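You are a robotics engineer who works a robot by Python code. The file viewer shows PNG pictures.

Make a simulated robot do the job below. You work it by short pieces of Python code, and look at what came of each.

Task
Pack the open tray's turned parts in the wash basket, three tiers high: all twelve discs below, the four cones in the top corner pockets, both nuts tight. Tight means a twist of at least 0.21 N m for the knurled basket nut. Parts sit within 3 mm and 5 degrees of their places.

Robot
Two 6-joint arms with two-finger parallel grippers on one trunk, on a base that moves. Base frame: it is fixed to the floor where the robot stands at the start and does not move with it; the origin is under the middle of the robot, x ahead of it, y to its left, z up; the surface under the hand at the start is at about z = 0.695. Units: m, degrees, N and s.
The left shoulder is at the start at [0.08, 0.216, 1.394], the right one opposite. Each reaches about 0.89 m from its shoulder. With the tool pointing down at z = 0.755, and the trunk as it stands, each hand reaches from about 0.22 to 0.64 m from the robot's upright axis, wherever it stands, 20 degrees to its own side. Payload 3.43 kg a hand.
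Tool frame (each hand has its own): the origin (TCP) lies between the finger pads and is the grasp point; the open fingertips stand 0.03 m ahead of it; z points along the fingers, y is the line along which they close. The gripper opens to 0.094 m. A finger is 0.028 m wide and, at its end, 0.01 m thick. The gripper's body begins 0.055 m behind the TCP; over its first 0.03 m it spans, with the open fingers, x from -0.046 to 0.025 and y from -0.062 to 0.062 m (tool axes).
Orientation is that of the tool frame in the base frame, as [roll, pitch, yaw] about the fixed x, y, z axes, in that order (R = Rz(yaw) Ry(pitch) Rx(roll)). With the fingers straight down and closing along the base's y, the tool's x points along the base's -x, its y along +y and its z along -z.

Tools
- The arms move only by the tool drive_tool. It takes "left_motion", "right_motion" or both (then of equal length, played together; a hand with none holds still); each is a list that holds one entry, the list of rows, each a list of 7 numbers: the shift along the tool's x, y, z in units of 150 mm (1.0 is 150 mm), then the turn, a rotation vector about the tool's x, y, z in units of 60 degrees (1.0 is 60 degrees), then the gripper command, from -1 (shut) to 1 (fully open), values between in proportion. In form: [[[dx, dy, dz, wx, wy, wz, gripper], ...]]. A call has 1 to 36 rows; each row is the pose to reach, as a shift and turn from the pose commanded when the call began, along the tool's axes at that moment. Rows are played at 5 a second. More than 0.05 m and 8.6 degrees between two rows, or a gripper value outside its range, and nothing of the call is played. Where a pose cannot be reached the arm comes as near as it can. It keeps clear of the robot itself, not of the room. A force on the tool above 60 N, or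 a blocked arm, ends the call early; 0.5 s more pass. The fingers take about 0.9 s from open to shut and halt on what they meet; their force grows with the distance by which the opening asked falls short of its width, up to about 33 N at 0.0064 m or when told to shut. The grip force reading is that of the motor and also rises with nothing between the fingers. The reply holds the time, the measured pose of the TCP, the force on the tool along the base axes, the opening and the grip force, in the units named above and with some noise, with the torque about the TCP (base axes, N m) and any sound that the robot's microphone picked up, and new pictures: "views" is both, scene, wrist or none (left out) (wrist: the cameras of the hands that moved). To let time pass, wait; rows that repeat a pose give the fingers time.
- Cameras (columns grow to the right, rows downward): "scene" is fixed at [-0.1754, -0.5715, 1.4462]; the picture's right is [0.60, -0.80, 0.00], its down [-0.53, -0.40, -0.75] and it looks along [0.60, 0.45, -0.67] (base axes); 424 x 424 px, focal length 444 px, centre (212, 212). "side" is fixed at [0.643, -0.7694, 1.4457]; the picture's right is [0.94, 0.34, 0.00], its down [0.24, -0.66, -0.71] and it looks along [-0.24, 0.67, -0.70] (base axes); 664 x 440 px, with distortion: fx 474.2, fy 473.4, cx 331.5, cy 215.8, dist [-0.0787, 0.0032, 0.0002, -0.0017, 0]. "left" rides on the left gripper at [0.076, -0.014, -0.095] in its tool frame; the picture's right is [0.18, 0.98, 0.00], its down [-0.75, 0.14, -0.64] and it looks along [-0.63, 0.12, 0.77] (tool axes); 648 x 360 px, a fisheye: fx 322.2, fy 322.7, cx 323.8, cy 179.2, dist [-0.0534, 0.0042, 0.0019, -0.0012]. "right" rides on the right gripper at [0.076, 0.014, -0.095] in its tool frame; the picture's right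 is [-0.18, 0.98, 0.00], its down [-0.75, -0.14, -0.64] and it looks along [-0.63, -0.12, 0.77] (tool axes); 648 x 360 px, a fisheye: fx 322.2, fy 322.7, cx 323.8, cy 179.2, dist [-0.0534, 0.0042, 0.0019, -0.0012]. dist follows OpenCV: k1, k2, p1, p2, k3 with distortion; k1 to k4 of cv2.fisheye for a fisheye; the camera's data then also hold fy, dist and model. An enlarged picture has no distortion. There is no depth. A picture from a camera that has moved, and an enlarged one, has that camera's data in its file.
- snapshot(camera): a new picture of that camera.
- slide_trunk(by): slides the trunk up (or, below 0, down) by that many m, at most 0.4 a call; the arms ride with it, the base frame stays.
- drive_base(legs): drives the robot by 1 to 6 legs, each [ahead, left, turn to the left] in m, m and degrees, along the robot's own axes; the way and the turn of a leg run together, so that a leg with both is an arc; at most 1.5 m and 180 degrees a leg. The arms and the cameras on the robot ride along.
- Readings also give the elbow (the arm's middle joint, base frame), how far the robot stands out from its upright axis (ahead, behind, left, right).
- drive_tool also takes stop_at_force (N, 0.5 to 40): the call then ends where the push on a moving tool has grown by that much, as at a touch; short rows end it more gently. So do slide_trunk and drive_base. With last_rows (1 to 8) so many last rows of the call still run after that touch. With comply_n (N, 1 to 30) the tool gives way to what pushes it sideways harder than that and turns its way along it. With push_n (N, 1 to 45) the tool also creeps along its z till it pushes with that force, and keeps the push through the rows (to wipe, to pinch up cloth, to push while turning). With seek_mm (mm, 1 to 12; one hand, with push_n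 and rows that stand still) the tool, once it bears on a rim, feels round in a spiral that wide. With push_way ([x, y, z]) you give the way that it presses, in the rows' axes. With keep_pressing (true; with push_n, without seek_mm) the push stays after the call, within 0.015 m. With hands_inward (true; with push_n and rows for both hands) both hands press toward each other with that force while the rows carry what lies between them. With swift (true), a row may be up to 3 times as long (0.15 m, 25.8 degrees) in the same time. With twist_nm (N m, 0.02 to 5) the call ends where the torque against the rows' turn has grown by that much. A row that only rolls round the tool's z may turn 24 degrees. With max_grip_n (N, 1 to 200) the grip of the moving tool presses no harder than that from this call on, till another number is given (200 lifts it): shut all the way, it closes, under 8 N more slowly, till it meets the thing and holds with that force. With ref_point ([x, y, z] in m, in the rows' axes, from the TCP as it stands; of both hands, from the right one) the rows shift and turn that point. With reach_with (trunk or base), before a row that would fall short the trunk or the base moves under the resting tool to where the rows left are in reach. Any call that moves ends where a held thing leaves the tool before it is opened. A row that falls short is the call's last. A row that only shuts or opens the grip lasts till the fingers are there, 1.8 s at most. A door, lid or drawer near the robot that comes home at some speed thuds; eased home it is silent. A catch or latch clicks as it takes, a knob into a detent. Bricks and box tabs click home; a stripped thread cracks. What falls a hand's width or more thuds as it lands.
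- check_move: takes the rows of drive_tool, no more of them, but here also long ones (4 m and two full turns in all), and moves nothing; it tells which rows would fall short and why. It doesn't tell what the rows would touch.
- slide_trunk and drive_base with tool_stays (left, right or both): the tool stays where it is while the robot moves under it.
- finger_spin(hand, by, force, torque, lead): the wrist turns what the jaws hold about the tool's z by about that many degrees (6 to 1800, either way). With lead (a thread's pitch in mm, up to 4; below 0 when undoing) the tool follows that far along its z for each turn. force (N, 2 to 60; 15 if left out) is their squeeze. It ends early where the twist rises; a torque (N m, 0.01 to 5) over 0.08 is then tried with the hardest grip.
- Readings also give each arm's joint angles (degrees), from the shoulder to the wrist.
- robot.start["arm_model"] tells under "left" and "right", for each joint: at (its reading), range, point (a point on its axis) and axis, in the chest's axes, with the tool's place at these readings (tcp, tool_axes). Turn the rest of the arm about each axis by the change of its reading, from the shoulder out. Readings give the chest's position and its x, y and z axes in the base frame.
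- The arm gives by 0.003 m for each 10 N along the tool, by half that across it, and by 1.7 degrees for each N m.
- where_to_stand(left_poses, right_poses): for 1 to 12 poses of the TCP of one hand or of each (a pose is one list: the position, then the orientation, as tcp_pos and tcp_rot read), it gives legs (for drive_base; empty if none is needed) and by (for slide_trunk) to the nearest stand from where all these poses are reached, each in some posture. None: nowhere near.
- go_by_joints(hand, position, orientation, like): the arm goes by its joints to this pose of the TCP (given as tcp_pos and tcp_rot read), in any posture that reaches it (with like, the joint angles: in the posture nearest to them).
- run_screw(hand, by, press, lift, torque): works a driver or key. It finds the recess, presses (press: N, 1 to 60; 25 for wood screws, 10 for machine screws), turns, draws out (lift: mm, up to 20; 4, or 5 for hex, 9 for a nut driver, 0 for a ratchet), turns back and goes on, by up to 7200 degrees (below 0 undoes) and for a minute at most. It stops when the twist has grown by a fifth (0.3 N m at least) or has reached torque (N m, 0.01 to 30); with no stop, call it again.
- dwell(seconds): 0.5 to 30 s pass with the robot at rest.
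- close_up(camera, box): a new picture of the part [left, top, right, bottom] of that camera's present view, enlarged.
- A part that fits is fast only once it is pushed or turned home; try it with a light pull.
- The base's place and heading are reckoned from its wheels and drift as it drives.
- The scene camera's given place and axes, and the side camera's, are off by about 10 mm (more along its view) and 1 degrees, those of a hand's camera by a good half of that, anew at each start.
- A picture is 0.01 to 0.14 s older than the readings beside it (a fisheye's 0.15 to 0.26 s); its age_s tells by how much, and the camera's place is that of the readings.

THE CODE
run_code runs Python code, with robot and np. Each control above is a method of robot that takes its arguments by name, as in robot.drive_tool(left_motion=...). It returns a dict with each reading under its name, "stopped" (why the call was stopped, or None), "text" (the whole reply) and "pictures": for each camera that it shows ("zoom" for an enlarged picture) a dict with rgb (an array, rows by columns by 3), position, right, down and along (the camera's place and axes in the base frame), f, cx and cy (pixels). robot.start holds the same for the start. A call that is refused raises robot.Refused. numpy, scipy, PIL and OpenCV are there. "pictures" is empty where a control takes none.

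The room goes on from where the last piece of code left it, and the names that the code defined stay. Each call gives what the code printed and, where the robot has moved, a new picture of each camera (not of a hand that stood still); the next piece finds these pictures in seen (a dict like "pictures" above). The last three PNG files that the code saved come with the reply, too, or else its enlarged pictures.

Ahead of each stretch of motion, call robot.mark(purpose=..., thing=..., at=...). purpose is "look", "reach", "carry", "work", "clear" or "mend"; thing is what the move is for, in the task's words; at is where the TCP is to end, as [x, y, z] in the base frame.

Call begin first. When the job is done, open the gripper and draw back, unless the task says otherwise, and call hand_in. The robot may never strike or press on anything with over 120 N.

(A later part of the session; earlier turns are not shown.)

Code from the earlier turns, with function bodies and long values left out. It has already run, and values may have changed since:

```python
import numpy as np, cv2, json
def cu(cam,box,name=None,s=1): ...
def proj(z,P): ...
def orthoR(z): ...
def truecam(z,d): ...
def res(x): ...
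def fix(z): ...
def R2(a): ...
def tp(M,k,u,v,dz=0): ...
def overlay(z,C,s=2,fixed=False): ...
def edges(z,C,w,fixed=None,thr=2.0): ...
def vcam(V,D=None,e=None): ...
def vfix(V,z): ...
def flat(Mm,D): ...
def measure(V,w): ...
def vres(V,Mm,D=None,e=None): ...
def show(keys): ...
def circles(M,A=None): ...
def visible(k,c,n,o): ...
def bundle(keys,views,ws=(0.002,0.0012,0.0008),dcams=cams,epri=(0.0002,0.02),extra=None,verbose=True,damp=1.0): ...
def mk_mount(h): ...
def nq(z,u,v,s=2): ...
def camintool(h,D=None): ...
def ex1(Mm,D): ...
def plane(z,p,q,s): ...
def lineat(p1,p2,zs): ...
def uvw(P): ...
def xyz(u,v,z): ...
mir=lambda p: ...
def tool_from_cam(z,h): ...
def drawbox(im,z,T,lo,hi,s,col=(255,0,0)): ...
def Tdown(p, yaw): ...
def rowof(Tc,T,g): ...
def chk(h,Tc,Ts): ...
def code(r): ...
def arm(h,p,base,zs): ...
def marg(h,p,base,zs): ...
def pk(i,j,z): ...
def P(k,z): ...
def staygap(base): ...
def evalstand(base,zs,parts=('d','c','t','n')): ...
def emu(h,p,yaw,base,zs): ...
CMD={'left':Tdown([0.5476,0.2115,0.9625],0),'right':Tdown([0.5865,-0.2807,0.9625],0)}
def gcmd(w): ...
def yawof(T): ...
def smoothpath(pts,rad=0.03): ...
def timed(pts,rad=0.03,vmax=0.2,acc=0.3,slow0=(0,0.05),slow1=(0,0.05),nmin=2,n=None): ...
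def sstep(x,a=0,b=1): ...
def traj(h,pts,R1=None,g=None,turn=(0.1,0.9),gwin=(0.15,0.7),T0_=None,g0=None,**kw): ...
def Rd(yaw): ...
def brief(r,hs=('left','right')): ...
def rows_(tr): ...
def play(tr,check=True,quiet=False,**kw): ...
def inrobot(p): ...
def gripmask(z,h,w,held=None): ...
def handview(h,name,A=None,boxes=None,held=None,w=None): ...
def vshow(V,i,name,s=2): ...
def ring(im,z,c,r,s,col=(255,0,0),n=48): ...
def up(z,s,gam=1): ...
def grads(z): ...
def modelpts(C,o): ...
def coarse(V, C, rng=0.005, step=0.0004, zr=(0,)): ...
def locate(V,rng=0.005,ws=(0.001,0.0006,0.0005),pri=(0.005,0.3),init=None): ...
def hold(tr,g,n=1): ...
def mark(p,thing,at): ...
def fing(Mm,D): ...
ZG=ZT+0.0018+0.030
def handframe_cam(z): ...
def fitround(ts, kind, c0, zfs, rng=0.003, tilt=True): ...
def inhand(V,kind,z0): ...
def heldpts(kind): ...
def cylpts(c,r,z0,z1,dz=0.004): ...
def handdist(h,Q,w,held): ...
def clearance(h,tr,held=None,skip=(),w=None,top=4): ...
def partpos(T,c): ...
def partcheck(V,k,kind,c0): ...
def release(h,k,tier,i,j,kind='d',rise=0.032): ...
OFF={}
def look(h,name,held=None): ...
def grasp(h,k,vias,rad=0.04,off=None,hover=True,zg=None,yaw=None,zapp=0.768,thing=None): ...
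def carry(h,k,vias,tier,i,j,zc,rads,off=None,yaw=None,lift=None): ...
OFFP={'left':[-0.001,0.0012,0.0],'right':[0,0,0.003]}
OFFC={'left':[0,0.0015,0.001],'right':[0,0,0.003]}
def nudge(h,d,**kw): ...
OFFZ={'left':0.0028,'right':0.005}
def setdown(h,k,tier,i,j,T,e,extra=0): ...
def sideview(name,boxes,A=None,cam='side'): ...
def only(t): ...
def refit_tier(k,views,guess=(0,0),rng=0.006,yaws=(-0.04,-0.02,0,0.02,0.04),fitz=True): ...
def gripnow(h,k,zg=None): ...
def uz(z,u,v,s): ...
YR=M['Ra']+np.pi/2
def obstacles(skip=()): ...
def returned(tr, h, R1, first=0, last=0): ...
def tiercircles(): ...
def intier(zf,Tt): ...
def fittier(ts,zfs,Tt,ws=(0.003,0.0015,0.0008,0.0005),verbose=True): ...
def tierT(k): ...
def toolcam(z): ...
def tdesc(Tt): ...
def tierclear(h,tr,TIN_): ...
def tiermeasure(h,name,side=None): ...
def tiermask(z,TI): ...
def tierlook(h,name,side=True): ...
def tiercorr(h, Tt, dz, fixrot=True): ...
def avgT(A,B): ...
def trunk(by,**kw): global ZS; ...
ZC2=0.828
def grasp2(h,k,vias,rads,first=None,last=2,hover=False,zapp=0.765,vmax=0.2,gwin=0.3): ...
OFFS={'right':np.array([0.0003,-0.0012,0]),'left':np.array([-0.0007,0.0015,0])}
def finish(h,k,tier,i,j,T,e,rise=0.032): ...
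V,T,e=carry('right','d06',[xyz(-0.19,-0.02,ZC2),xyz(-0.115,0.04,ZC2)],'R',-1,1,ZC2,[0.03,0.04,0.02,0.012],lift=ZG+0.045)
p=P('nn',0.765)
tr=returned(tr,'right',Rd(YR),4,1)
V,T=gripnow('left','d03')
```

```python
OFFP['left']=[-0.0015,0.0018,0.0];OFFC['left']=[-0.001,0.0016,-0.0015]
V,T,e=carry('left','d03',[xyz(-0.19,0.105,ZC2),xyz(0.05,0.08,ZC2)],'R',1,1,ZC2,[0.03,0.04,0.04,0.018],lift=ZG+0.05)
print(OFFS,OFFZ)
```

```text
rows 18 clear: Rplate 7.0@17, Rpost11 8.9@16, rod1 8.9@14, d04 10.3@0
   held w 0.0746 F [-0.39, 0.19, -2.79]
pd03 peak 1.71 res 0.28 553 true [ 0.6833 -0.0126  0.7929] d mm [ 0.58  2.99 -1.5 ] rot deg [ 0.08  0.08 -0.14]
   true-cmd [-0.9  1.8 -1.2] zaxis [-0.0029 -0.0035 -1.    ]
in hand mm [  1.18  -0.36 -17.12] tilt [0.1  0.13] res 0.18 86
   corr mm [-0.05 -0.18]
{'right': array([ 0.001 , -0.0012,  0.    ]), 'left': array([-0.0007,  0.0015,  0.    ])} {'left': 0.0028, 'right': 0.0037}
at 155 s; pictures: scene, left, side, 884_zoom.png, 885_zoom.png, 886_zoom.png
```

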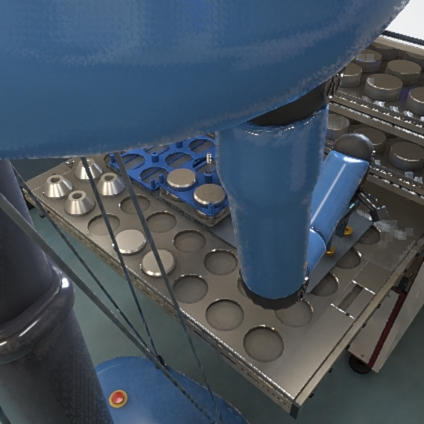

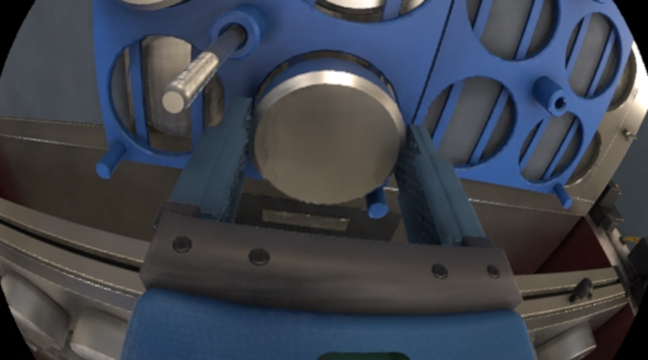

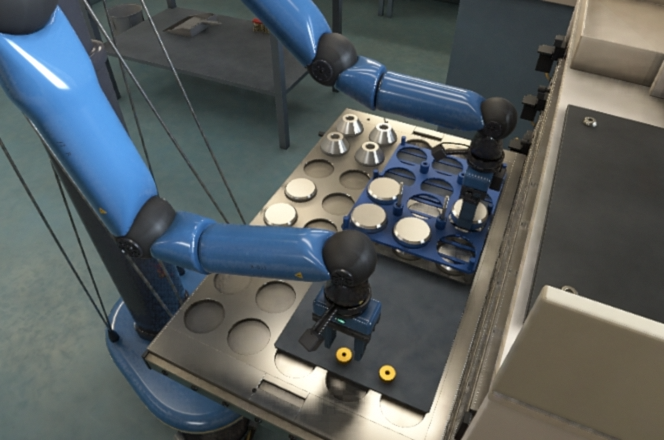

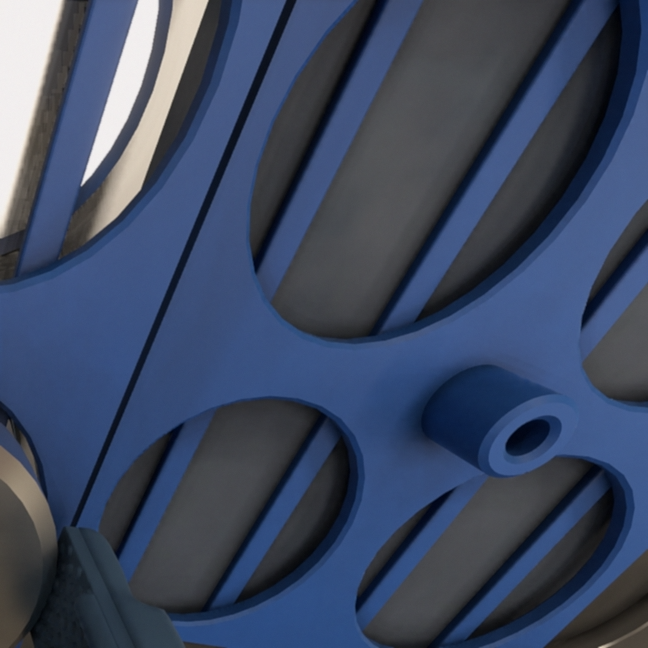

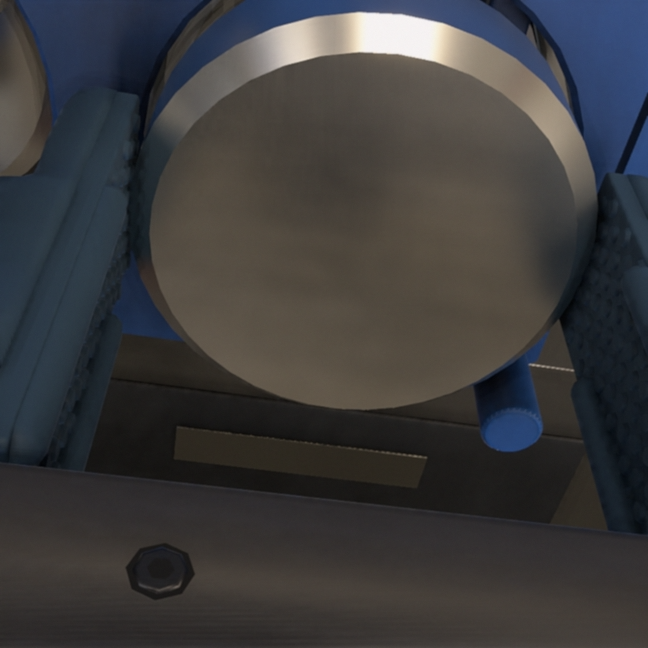

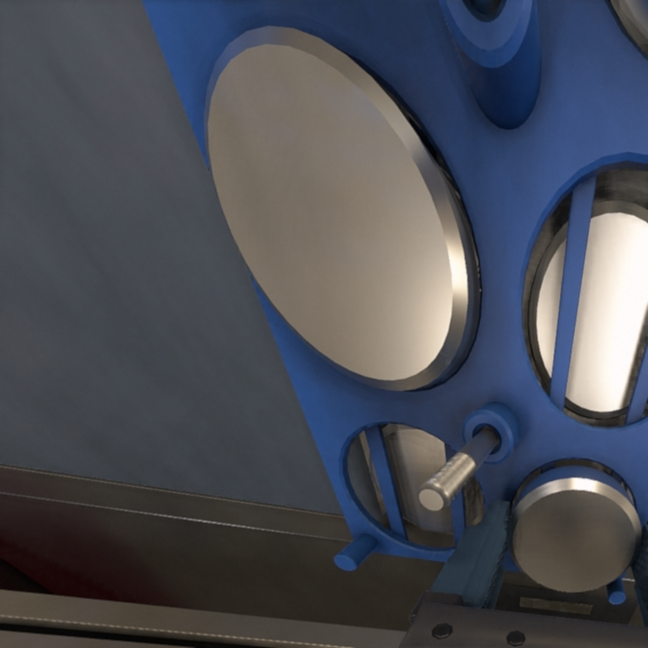

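```python
OFFZ['left']=0.0022
V=finish('left','d03','R',1,1,T,e)
```

```text
sd03 peak 1.58 res 0.27 491 true [ 0.6829 -0.0119  0.7811] d mm [ 0.87  2.29 -0.67] rot deg [ 0.05 -0.06 -0.29]
   true-cmd [-1.2  2.5  2.2] zaxis [-0.0025 -0.003  -1.    ]
in hand mm [  1.2   -0.35 -17.18] tilt [0.09 0.01] res 0.15 86
   set: off mm [-0.35  0.83 -0.03] F [-0.56, -0.21, 1.31] [0.03, 0.08, -0.02]
rd03 peak 1.78 res 0.24 564 true [ 0.683  -0.012   0.8091] d mm [1.26 2.43 0.22] rot deg [ 0.07 -0.04  0.  ]
SEAT d03: off mm [-0.22  0.85 -0.04] tilt [-0.02 -0.01] res 0.10 73 | true-cmd [-1.1  2.4 -1.8] F [-0.5, -0.5, 0.3]
at 159 s; pictures: scene, left, side, 899_zoom.png, 900_zoom.png, 901_zoom.png
```

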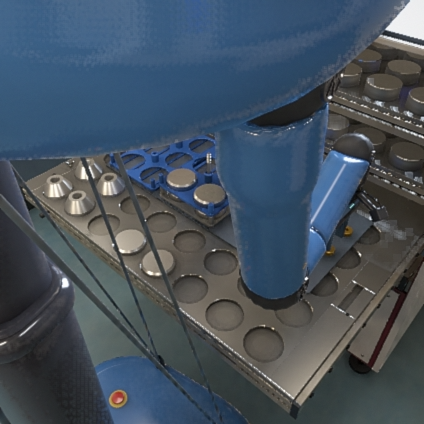

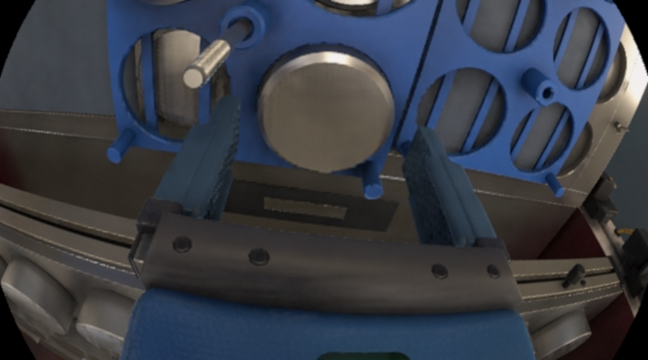

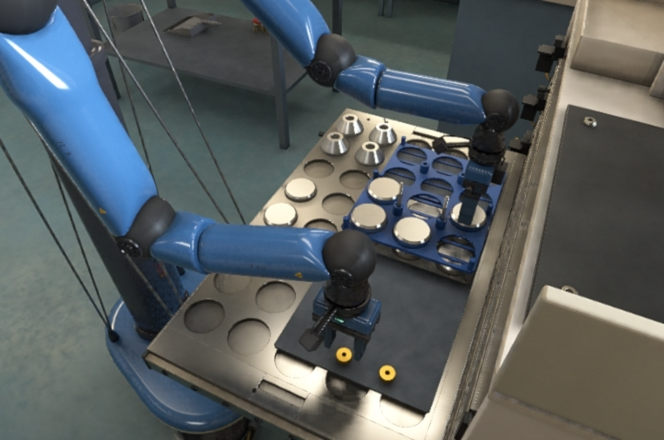

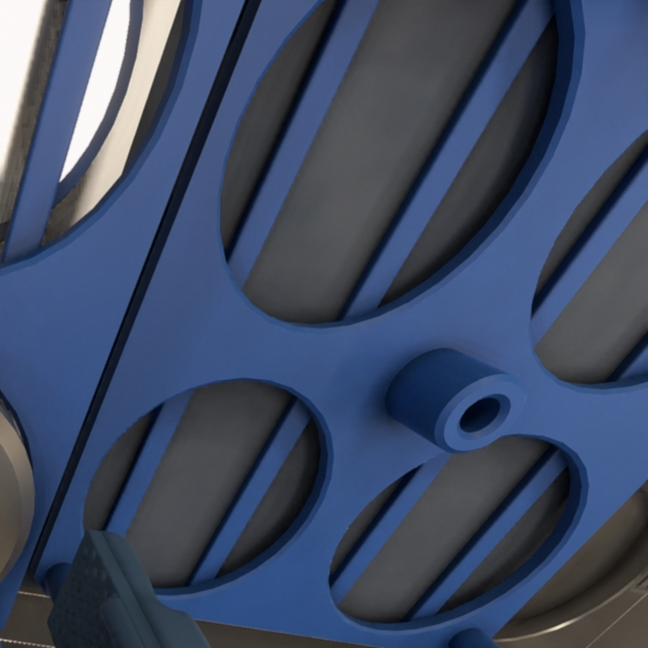

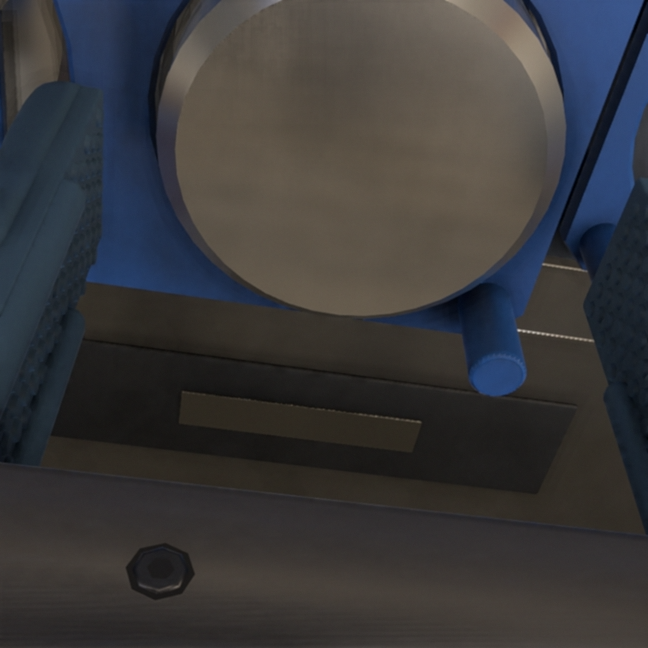

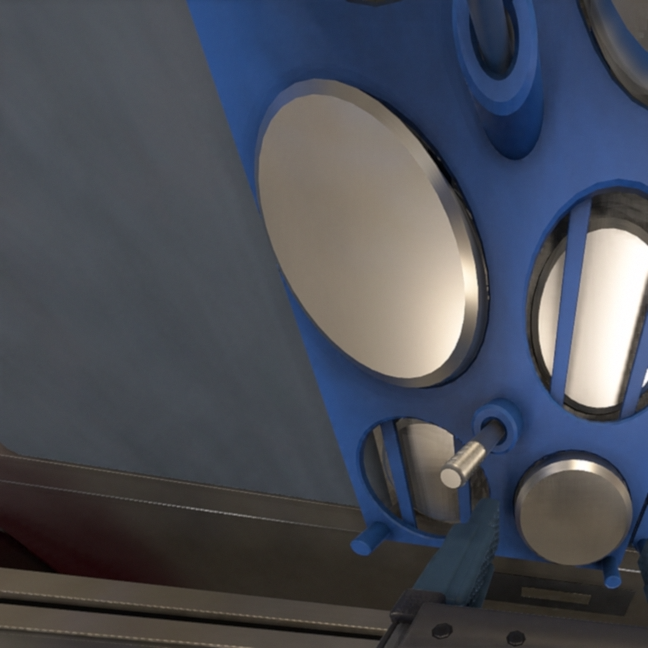

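```python
print(uvw(P('d04',0)),uvw(P('d05',0)),uvw(CMD['left'][:3,3]))
OFFP['left']=[-0.0015,0.0019,0.0003]
V,T=grasp2('left','d04',[xyz(0.07,0.083,0.82),xyz(-0.15,0.083,0.82)],[0.02,0.08],zapp=0.775)
```

```text
[-0.2977  0.0229  0.    ] [-0.2974 -0.0752  0.    ] [0.0942 0.0467 0.8109]
rows 18 clear: d04 3.3@16, d05 4.8@17, rod1 13.1@2, Rhub1 18.0@1
   grip w 0.0749 F [-0.17, 0.06, 0.34] [0.0, -0.04, -0.01]
gd04 peak 2.18 res 0.15 98 true [0.2913 0.0011 0.7286] d mm [-0.61  3.1  -0.39] rot deg [ 0.07  0.   -0.18]
   true-cmd [-2.   1.5  2.1] zaxis [-0.0021 -0.0022 -1.    ]
in hand mm [  0.5   -0.34 -20.2 ] tilt [ 0.17 -0.12] res 0.18 83
at 164 s; pictures: scene, left, side, 907_zoom.png, 908_zoom.png, 909_zoom.png
```

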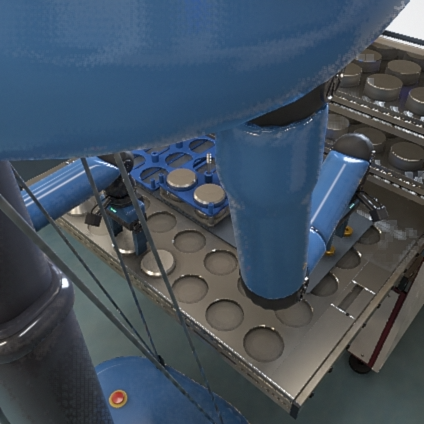

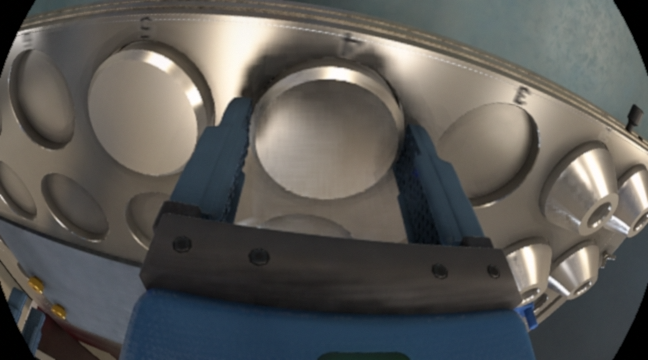

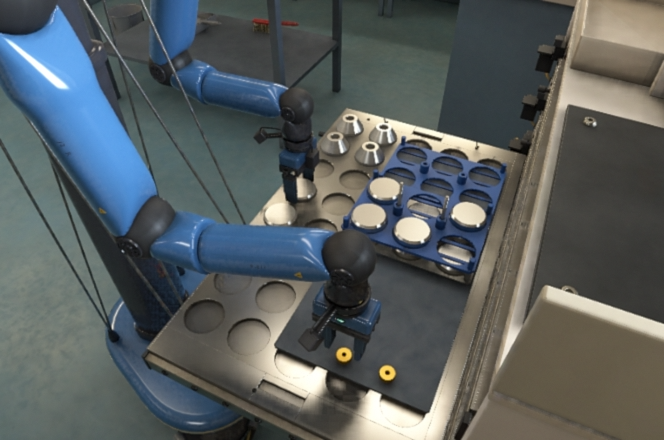

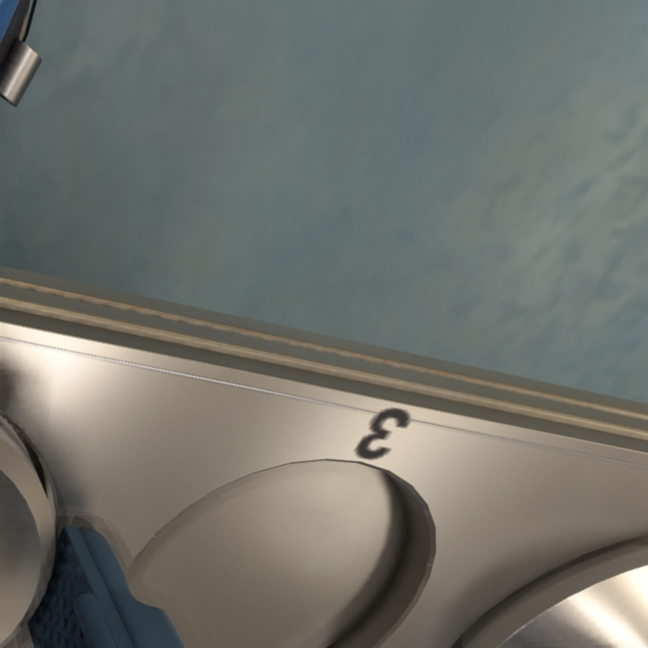

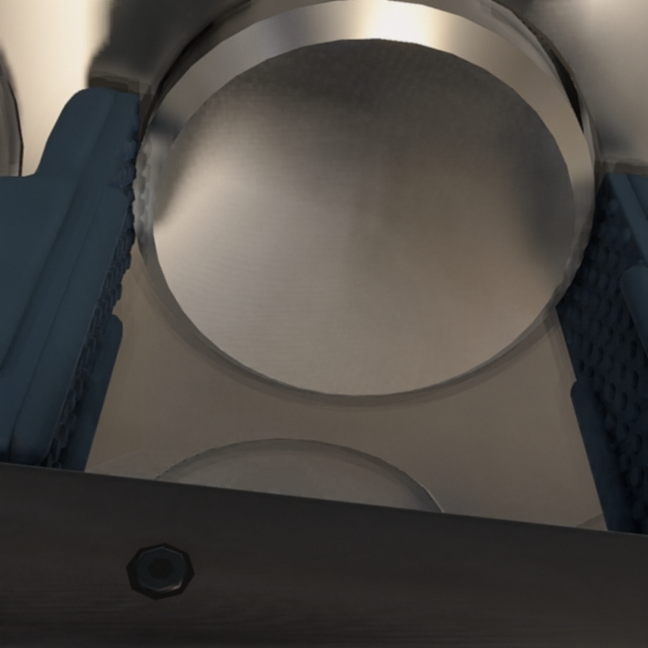

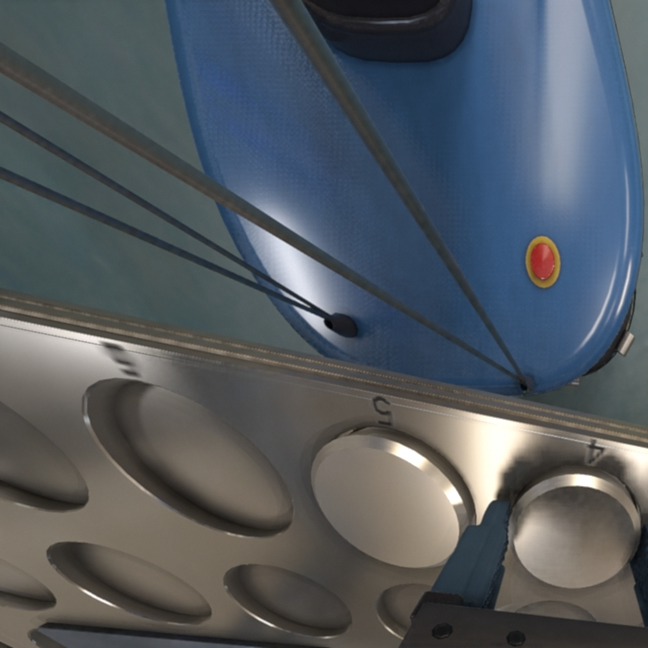

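```python
OFFC['left']=[-0.001,0.0018,-0.001];OFFS['left']=np.array([-0.0011,0.0022,0])
V,T,e=carry('left','d04',[xyz(-0.19,0.065,ZC2+0.003),xyz(-0.045,0.08,ZC2+0.003)],'R',0,1,ZC2+0.003,[0.03,0.04,0.03,0.018],lift=ZG+0.05)
V=finish('left','d04','R',0,1,T,e)
```

```text
rows 17 clear: Rplate 6.2@16, rod-1 8.9@13, d08 9.8@16, d05 10.3@0
   held w 0.0749 F [0.02, 0.34, -2.88]
pd04 peak 2.00 res 0.25 569 true [ 0.5899 -0.0015  0.7954] d mm [1.68 2.83 0.2 ] rot deg [ 0.01 -0.   -0.21]
   true-cmd [-0.6  3.7 -1.3] zaxis [-0.0039 -0.0022 -1.    ]
in hand mm [  0.5   -0.35 -20.18] tilt [ 0.12 -0.13] res 0.17 84
   corr mm [-0.35 -1.82]
sd04 peak 2.13 res 0.23 439 true [ 0.5895 -0.0031  0.7842] d mm [ 0.58  2.72 -0.49] rot deg [-0.01 -0.12 -0.13]
   true-cmd [-0.9  3.1  2.3] zaxis [-0.004  -0.0019 -1.    ]
in hand mm [  0.5   -0.34 -20.14] tilt [ 0.15 -0.27] res 0.15 84
   set: off mm [-0.06  0.2   0.1 ] F [0.27, -1.2, 4.47] [0.03, 0.07, 0.02]
rd04 peak 1.94 res 0.25 675 true [ 0.5892 -0.0042  0.8142] d mm [ 0.8   3.19 -0.86] rot deg [ 0.1   0.02 -0.09]
SEAT d04: off mm [ 0.11  0.46 -0.11] tilt [-0.11  0.03] res 0.13 73 | true-cmd [-1.2  2.   0.2] F [0.5, 0.2, -0.3]
at 172 s; pictures: scene, left, side, 929_zoom.png, 930_zoom.png, 931_zoom.png
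```

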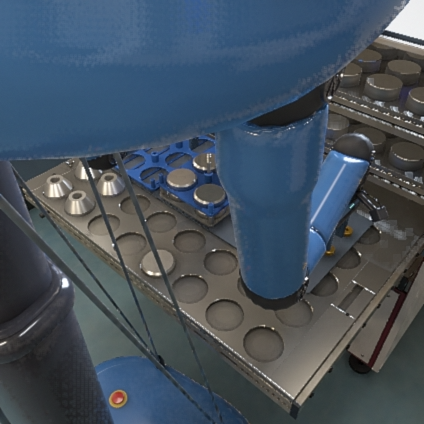

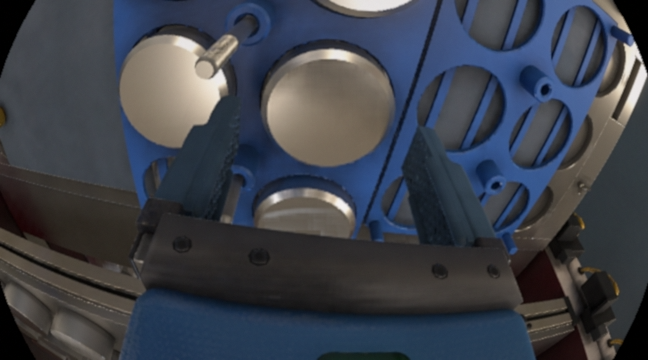

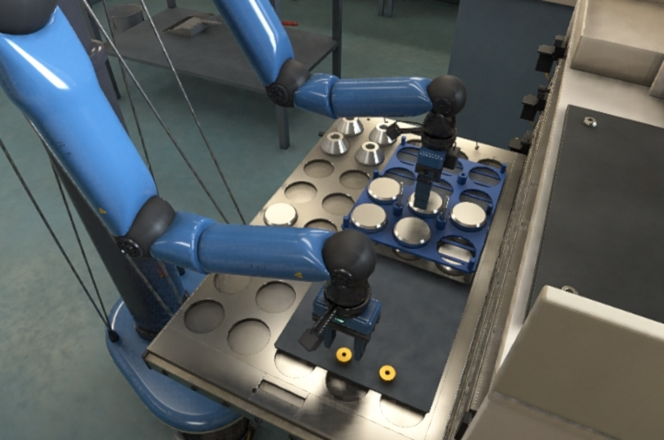

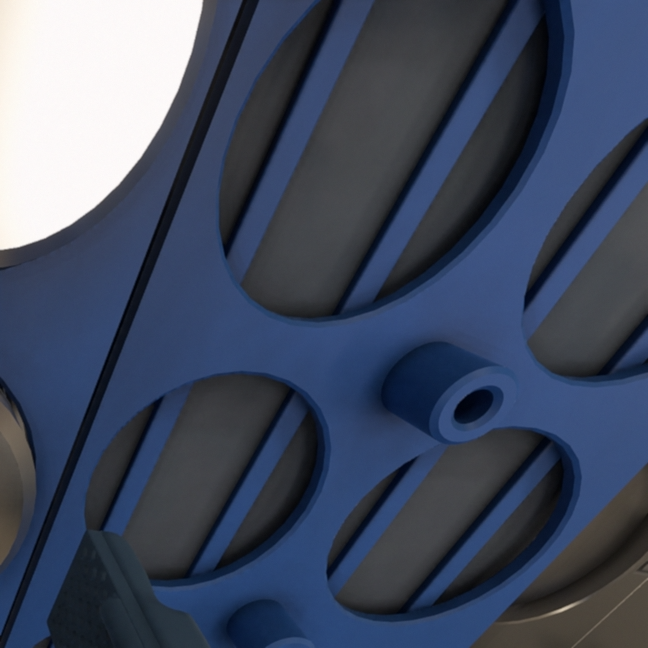

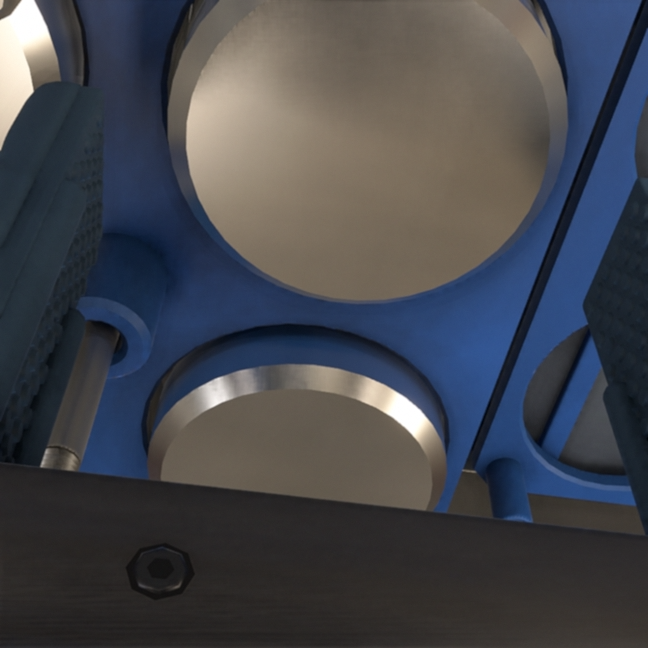

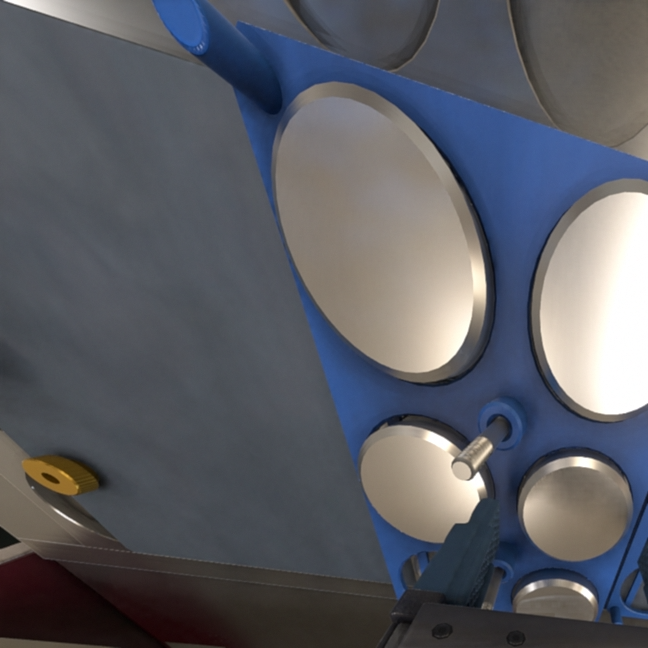

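```python
OFFP['left']=[-0.0018,0.0017,0.0012]
V,T=grasp2('left','d05',[xyz(-0.025,0.08,0.823),xyz(-0.13,0.075,0.823)],[0.02,0.06],zapp=0.775)
```

```text
rows 17 clear: d05 3.5@15, rod-1 11.1@2, Rpost-11 13.6@7, Rhub-1 19.7@1
   grip w 0.0748 F [-0.3, -0.15, 0.87] [0.08, 0.09, 0.0]
code26:25: RuntimeWarning: invalid value encountered in scalar divide
  return S[tot.argmax()],tot.max()/np.median(tot)
numpy/_core/fromnumeric.py:3860: RuntimeWarning: Mean of empty slice.
  return _methods._mean(a, axis=axis, dtype=dtype,
numpy/_core/_methods.py:144: RuntimeWarning: invalid value encountered in scalar divide
  ret = ret.dtype.type(ret / rcount)
gd05 peak nan res nan 0 true [ 0.2813 -0.0997  0.725 ] d mm [-0. -0.  0.] rot deg [ 0. -0.  0.]
   true-cmd [-2.7 -1.9 -0.7] zaxis [-0.0014  0.0009 -1.    ]
in hand mm [  0.11  -0.32 -16.97] tilt [-0.08  0.06] res 0.19 85
at 177 s; pictures: scene, left, side, 937_zoom.png, 938_zoom.png, 939_zoom.png
```

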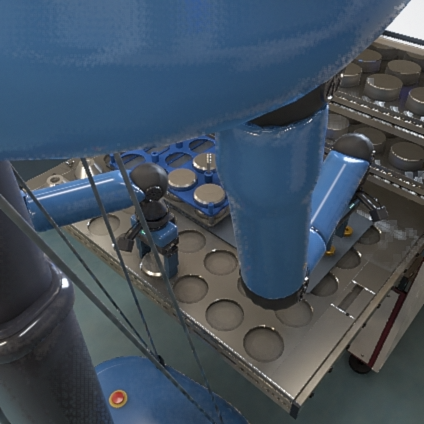

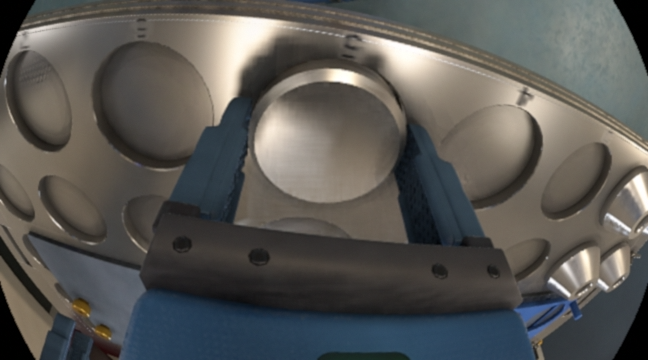

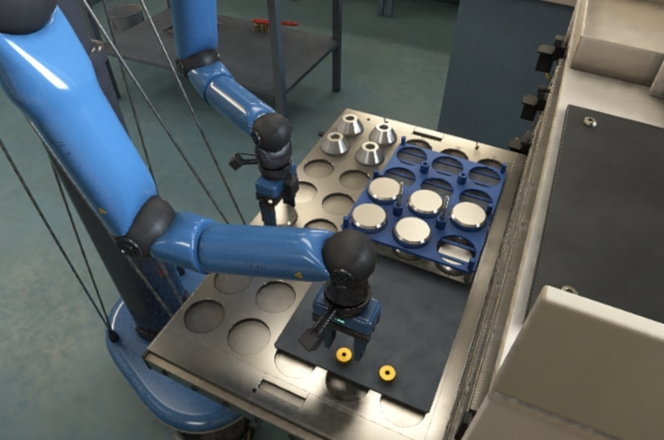

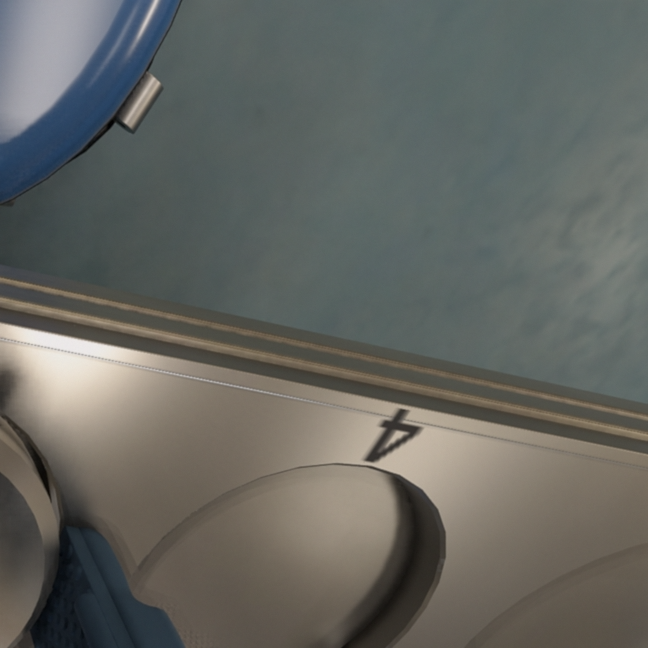

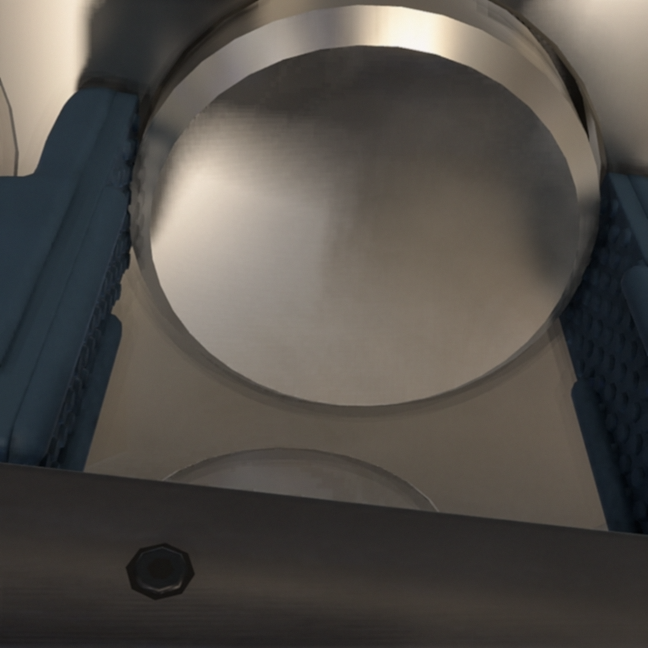

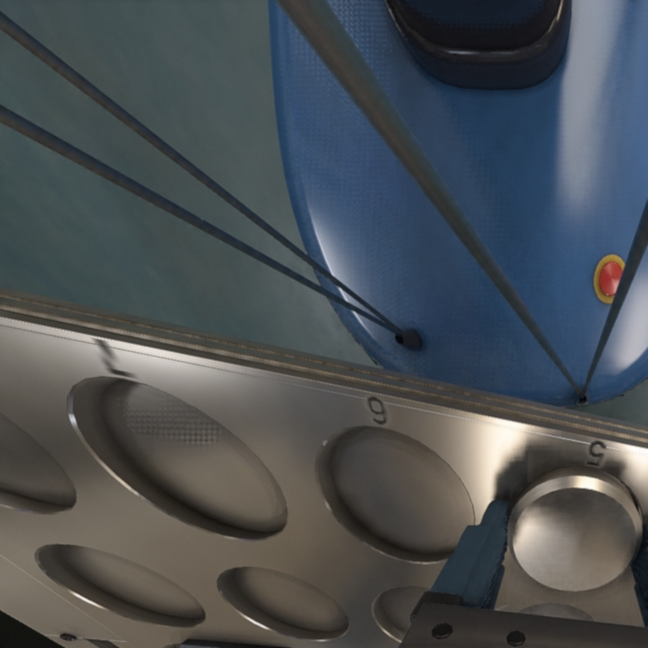

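```python
V,T,e=carry('left','d05',[xyz(-0.19,-0.08,ZC2),xyz(0.05,-0.08,ZC2)],'R',1,-1,ZC2,[0.03,0.04,0.04,0.018],lift=ZG+0.05)
V=finish('left','d05','R',1,-1,T,e)
```

```text
rows 18 clear: Rplate 6.3@17, Rpost1-1 6.3@16, rod1 10.1@14, d03 11.7@17
   held w 0.0748 F [0.17, 0.0, -3.11]
pd05 peak 2.49 res 0.28 224 true [ 0.6739 -0.108   0.7929] d mm [ 0.19  2.6  -1.54] rot deg [ 0.1  -0.01 -0.09]
   true-cmd [-1.8  1.2 -0.6] zaxis [ 0.0006 -0.0022 -1.    ]
in hand mm [  0.12  -0.32 -16.87] tilt [-0.01 -0.01] res 0.20 87
   corr mm [0.8  0.59]
sd05 peak 2.92 res 0.25 167 true [ 0.6738 -0.1074  0.7808] d mm [ 0.68  3.32 -0.61] rot deg [ 0.02 -0.04 -0.11]
   true-cmd [-2.4  1.8  2.2] zaxis [-0.0004  0.001  -1.    ]
in hand mm [  0.14  -0.32 -16.97] tilt [-0.1   0.07] res 0.20 86
   set: off mm [-0.95  0.1  -0.14] F [-0.9, 0.27, 1.56] [0.09, 0.08, 0.04]
rd05 peak 2.47 res 0.29 301 true [ 0.6739 -0.1081  0.8094] d mm [ 0.26  3.18 -0.22] rot deg [ 0.06 -0.01 -0.17]
SEAT d05: off mm [-0.69  0.11 -0.14] tilt [-0.06 -0.04] res 0.17 71 | true-cmd [-2.3  1.1 -1.3] F [0.4, -0.4, 0.5]
at 185 s; pictures: scene, left, side, 959_zoom.png, 960_zoom.png, 961_zoom.png
```

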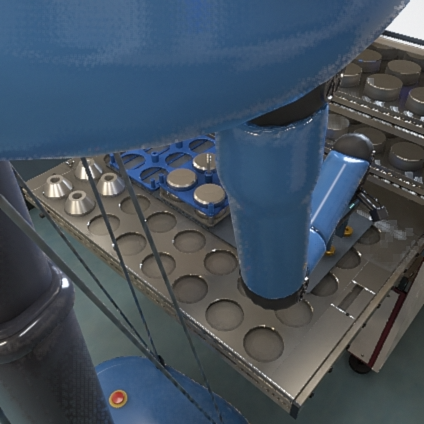

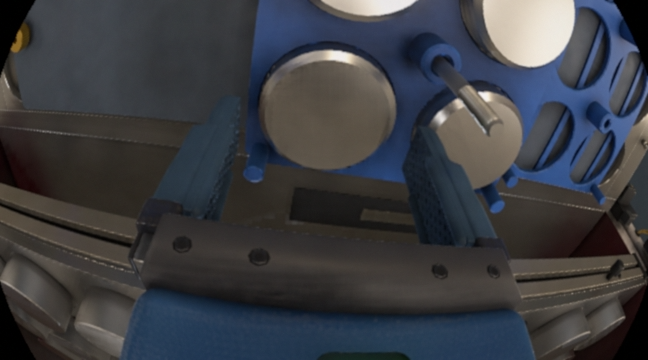

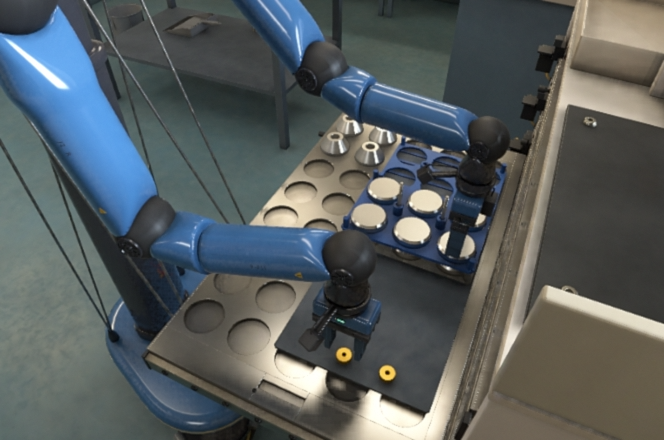

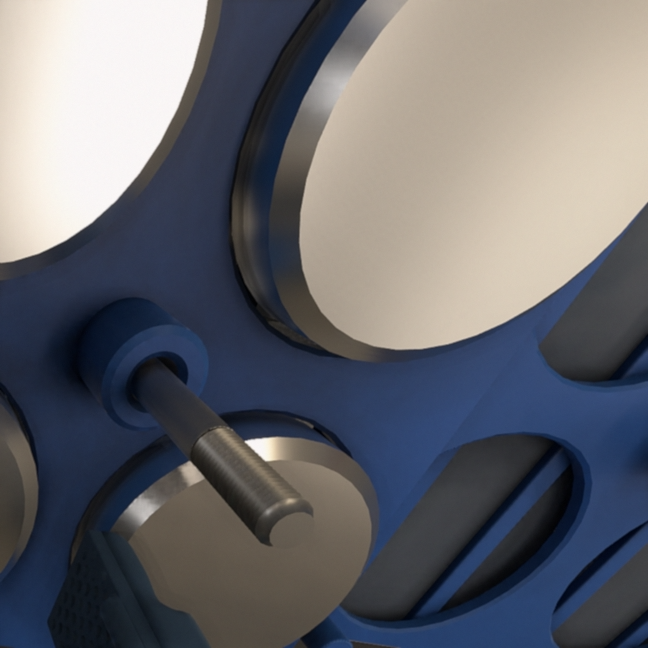

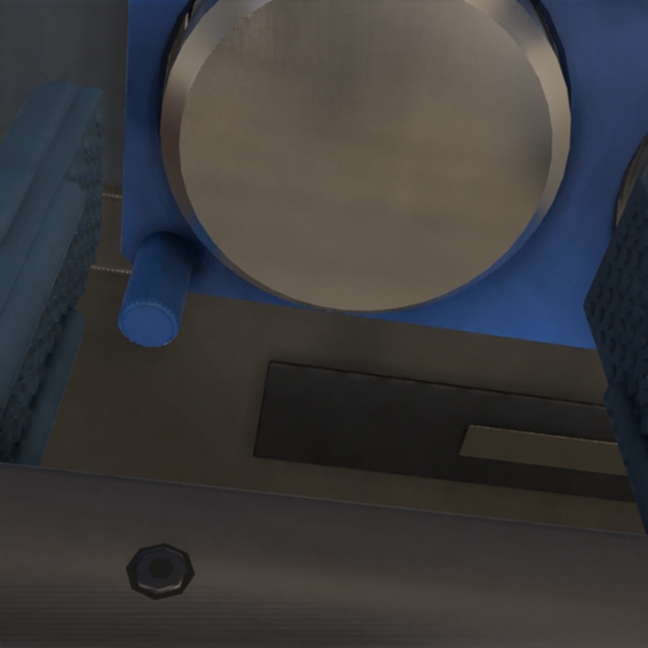

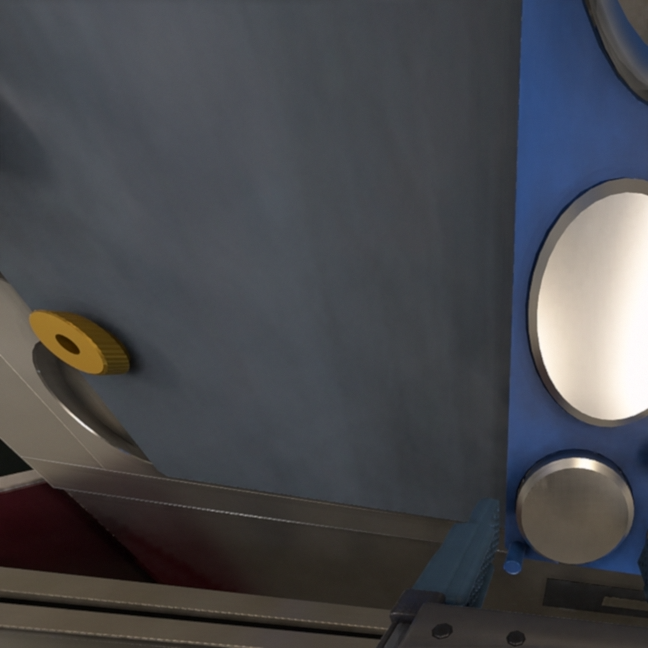

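```python
import linecache
ks=sorted([k for k in linecache.cache if k.startswith('code')],key=lambda s:int(''.join(c for c in s if c.isdigit()) or 0))
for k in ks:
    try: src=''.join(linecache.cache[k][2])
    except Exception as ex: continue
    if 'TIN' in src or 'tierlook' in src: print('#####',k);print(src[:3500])
z=cu('left',[430,50,510,140],'thread.png')
```

```text
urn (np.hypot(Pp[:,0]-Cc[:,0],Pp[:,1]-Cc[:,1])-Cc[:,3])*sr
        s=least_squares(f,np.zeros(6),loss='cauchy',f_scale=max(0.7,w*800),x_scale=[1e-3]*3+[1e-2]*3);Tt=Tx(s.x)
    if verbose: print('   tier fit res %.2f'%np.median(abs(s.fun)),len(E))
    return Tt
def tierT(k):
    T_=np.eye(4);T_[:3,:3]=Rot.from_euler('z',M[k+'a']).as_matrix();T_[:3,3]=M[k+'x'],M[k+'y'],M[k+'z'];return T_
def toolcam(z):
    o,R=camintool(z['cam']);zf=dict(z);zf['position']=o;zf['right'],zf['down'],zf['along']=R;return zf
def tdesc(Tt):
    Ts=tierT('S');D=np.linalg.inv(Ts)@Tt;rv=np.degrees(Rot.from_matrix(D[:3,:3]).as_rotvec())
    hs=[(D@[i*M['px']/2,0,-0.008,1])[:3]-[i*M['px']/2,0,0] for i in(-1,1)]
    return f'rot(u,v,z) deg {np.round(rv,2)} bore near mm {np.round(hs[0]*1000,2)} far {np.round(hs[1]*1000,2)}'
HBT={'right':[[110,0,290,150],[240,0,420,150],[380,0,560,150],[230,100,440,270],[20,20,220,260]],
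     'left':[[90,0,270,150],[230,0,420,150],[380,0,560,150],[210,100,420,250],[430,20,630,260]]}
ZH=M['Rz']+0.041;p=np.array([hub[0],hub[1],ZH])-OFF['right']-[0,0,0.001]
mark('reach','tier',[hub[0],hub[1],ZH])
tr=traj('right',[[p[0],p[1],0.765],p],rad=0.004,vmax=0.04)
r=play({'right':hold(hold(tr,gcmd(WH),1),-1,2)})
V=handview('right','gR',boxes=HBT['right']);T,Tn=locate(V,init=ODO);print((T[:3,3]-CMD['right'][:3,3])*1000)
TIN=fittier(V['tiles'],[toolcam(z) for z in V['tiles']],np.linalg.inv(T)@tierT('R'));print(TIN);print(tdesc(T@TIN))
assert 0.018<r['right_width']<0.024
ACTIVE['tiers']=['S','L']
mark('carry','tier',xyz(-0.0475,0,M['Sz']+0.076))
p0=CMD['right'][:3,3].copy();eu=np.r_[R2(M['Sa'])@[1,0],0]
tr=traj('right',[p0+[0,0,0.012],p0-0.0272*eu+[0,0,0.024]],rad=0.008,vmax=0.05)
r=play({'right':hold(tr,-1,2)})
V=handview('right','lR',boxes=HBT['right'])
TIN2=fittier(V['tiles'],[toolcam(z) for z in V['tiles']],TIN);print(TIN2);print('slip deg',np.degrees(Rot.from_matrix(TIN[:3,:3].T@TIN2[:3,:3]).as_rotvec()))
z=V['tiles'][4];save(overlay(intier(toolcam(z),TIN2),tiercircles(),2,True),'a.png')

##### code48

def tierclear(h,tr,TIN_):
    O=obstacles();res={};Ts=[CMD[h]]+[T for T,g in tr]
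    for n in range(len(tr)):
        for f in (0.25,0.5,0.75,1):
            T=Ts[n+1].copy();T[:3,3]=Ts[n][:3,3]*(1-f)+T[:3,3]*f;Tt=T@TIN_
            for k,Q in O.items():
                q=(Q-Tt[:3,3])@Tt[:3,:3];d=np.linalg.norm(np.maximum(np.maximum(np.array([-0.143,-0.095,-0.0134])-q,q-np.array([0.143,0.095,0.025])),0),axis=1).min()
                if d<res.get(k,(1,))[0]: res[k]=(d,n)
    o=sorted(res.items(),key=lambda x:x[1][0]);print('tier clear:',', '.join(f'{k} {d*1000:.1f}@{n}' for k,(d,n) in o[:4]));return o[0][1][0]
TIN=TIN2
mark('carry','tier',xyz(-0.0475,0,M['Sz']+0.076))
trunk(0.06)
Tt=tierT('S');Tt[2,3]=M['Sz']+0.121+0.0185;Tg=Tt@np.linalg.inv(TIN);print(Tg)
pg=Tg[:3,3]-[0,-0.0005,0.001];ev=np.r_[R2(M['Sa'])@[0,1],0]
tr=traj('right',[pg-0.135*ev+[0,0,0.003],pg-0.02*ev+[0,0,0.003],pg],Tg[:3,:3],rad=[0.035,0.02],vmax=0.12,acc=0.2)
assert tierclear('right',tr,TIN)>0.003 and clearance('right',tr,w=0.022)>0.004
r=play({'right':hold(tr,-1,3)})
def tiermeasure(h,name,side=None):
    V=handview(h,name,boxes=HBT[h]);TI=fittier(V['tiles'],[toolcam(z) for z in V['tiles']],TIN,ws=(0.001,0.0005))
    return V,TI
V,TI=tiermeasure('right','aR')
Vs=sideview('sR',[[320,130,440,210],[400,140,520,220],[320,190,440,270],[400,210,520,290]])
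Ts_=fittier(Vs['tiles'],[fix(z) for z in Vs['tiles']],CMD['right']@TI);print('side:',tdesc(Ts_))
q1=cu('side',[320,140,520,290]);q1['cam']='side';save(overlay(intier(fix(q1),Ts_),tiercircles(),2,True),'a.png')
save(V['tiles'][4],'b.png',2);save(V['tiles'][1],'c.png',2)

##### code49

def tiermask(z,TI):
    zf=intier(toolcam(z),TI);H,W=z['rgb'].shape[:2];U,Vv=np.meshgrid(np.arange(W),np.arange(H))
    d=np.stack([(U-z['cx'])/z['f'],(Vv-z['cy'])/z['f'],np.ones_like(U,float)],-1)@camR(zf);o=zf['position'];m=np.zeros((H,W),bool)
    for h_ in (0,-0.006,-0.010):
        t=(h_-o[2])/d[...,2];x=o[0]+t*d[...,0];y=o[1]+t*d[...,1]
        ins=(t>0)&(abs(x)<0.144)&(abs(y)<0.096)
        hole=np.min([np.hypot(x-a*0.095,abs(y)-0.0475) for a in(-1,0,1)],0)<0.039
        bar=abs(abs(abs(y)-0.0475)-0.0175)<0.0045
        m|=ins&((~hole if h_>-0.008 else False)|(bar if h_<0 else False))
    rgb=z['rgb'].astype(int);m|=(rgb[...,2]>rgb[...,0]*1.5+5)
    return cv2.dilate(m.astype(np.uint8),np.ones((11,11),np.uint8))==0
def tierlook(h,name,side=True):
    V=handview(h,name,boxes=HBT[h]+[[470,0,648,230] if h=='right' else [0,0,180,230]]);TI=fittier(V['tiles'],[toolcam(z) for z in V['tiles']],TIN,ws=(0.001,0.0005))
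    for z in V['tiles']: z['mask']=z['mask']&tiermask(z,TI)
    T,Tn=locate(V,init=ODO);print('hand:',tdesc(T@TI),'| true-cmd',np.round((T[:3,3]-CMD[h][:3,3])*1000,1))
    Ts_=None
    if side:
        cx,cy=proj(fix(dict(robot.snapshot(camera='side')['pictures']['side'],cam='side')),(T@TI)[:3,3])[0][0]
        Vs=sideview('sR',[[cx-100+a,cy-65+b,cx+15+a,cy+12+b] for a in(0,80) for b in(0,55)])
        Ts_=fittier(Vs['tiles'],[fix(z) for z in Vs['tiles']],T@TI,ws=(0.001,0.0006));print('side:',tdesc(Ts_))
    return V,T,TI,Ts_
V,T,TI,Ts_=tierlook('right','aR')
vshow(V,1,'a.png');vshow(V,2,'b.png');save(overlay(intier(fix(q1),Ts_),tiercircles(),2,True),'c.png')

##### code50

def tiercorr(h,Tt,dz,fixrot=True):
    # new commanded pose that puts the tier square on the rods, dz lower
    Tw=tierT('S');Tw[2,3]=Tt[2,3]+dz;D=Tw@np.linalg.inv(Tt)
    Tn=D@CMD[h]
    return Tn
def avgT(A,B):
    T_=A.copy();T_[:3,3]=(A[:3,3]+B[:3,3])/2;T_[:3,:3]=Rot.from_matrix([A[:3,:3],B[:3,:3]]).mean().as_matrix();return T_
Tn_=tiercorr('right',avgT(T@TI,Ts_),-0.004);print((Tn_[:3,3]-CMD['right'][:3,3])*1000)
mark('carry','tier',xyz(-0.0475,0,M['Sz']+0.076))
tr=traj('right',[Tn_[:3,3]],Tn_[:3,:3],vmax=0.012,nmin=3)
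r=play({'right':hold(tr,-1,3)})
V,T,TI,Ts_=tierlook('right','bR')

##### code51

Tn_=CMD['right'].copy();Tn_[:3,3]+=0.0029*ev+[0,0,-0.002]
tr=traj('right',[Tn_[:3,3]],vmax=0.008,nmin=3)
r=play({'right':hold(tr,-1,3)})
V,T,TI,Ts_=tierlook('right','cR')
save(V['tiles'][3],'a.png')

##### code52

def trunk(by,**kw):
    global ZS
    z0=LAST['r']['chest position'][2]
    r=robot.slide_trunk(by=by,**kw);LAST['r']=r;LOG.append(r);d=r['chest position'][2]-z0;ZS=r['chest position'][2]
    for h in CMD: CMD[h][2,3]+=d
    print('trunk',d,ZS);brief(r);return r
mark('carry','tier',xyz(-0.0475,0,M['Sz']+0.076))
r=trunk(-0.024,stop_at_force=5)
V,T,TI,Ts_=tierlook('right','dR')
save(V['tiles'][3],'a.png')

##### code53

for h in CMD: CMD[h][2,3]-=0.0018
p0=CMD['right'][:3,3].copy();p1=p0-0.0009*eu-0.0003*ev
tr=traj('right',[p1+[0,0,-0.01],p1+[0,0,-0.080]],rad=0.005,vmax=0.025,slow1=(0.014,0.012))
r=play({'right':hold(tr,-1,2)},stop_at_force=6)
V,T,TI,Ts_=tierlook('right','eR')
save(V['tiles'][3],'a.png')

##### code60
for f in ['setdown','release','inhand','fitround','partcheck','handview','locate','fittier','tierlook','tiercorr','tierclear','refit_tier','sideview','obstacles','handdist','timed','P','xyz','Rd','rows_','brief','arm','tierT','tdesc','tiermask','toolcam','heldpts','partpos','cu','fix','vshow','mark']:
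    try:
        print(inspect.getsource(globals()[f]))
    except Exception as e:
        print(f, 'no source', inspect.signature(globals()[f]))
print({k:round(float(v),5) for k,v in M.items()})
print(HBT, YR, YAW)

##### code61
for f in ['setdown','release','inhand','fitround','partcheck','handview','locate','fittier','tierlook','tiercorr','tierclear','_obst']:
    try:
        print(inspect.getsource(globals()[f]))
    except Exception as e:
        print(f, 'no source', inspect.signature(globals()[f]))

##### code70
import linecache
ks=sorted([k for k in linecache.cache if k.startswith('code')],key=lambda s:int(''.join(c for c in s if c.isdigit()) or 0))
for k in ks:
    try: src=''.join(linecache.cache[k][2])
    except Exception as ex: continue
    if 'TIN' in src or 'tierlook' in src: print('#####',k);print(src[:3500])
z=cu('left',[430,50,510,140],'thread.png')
at 185 s; pictures: thread.png
```

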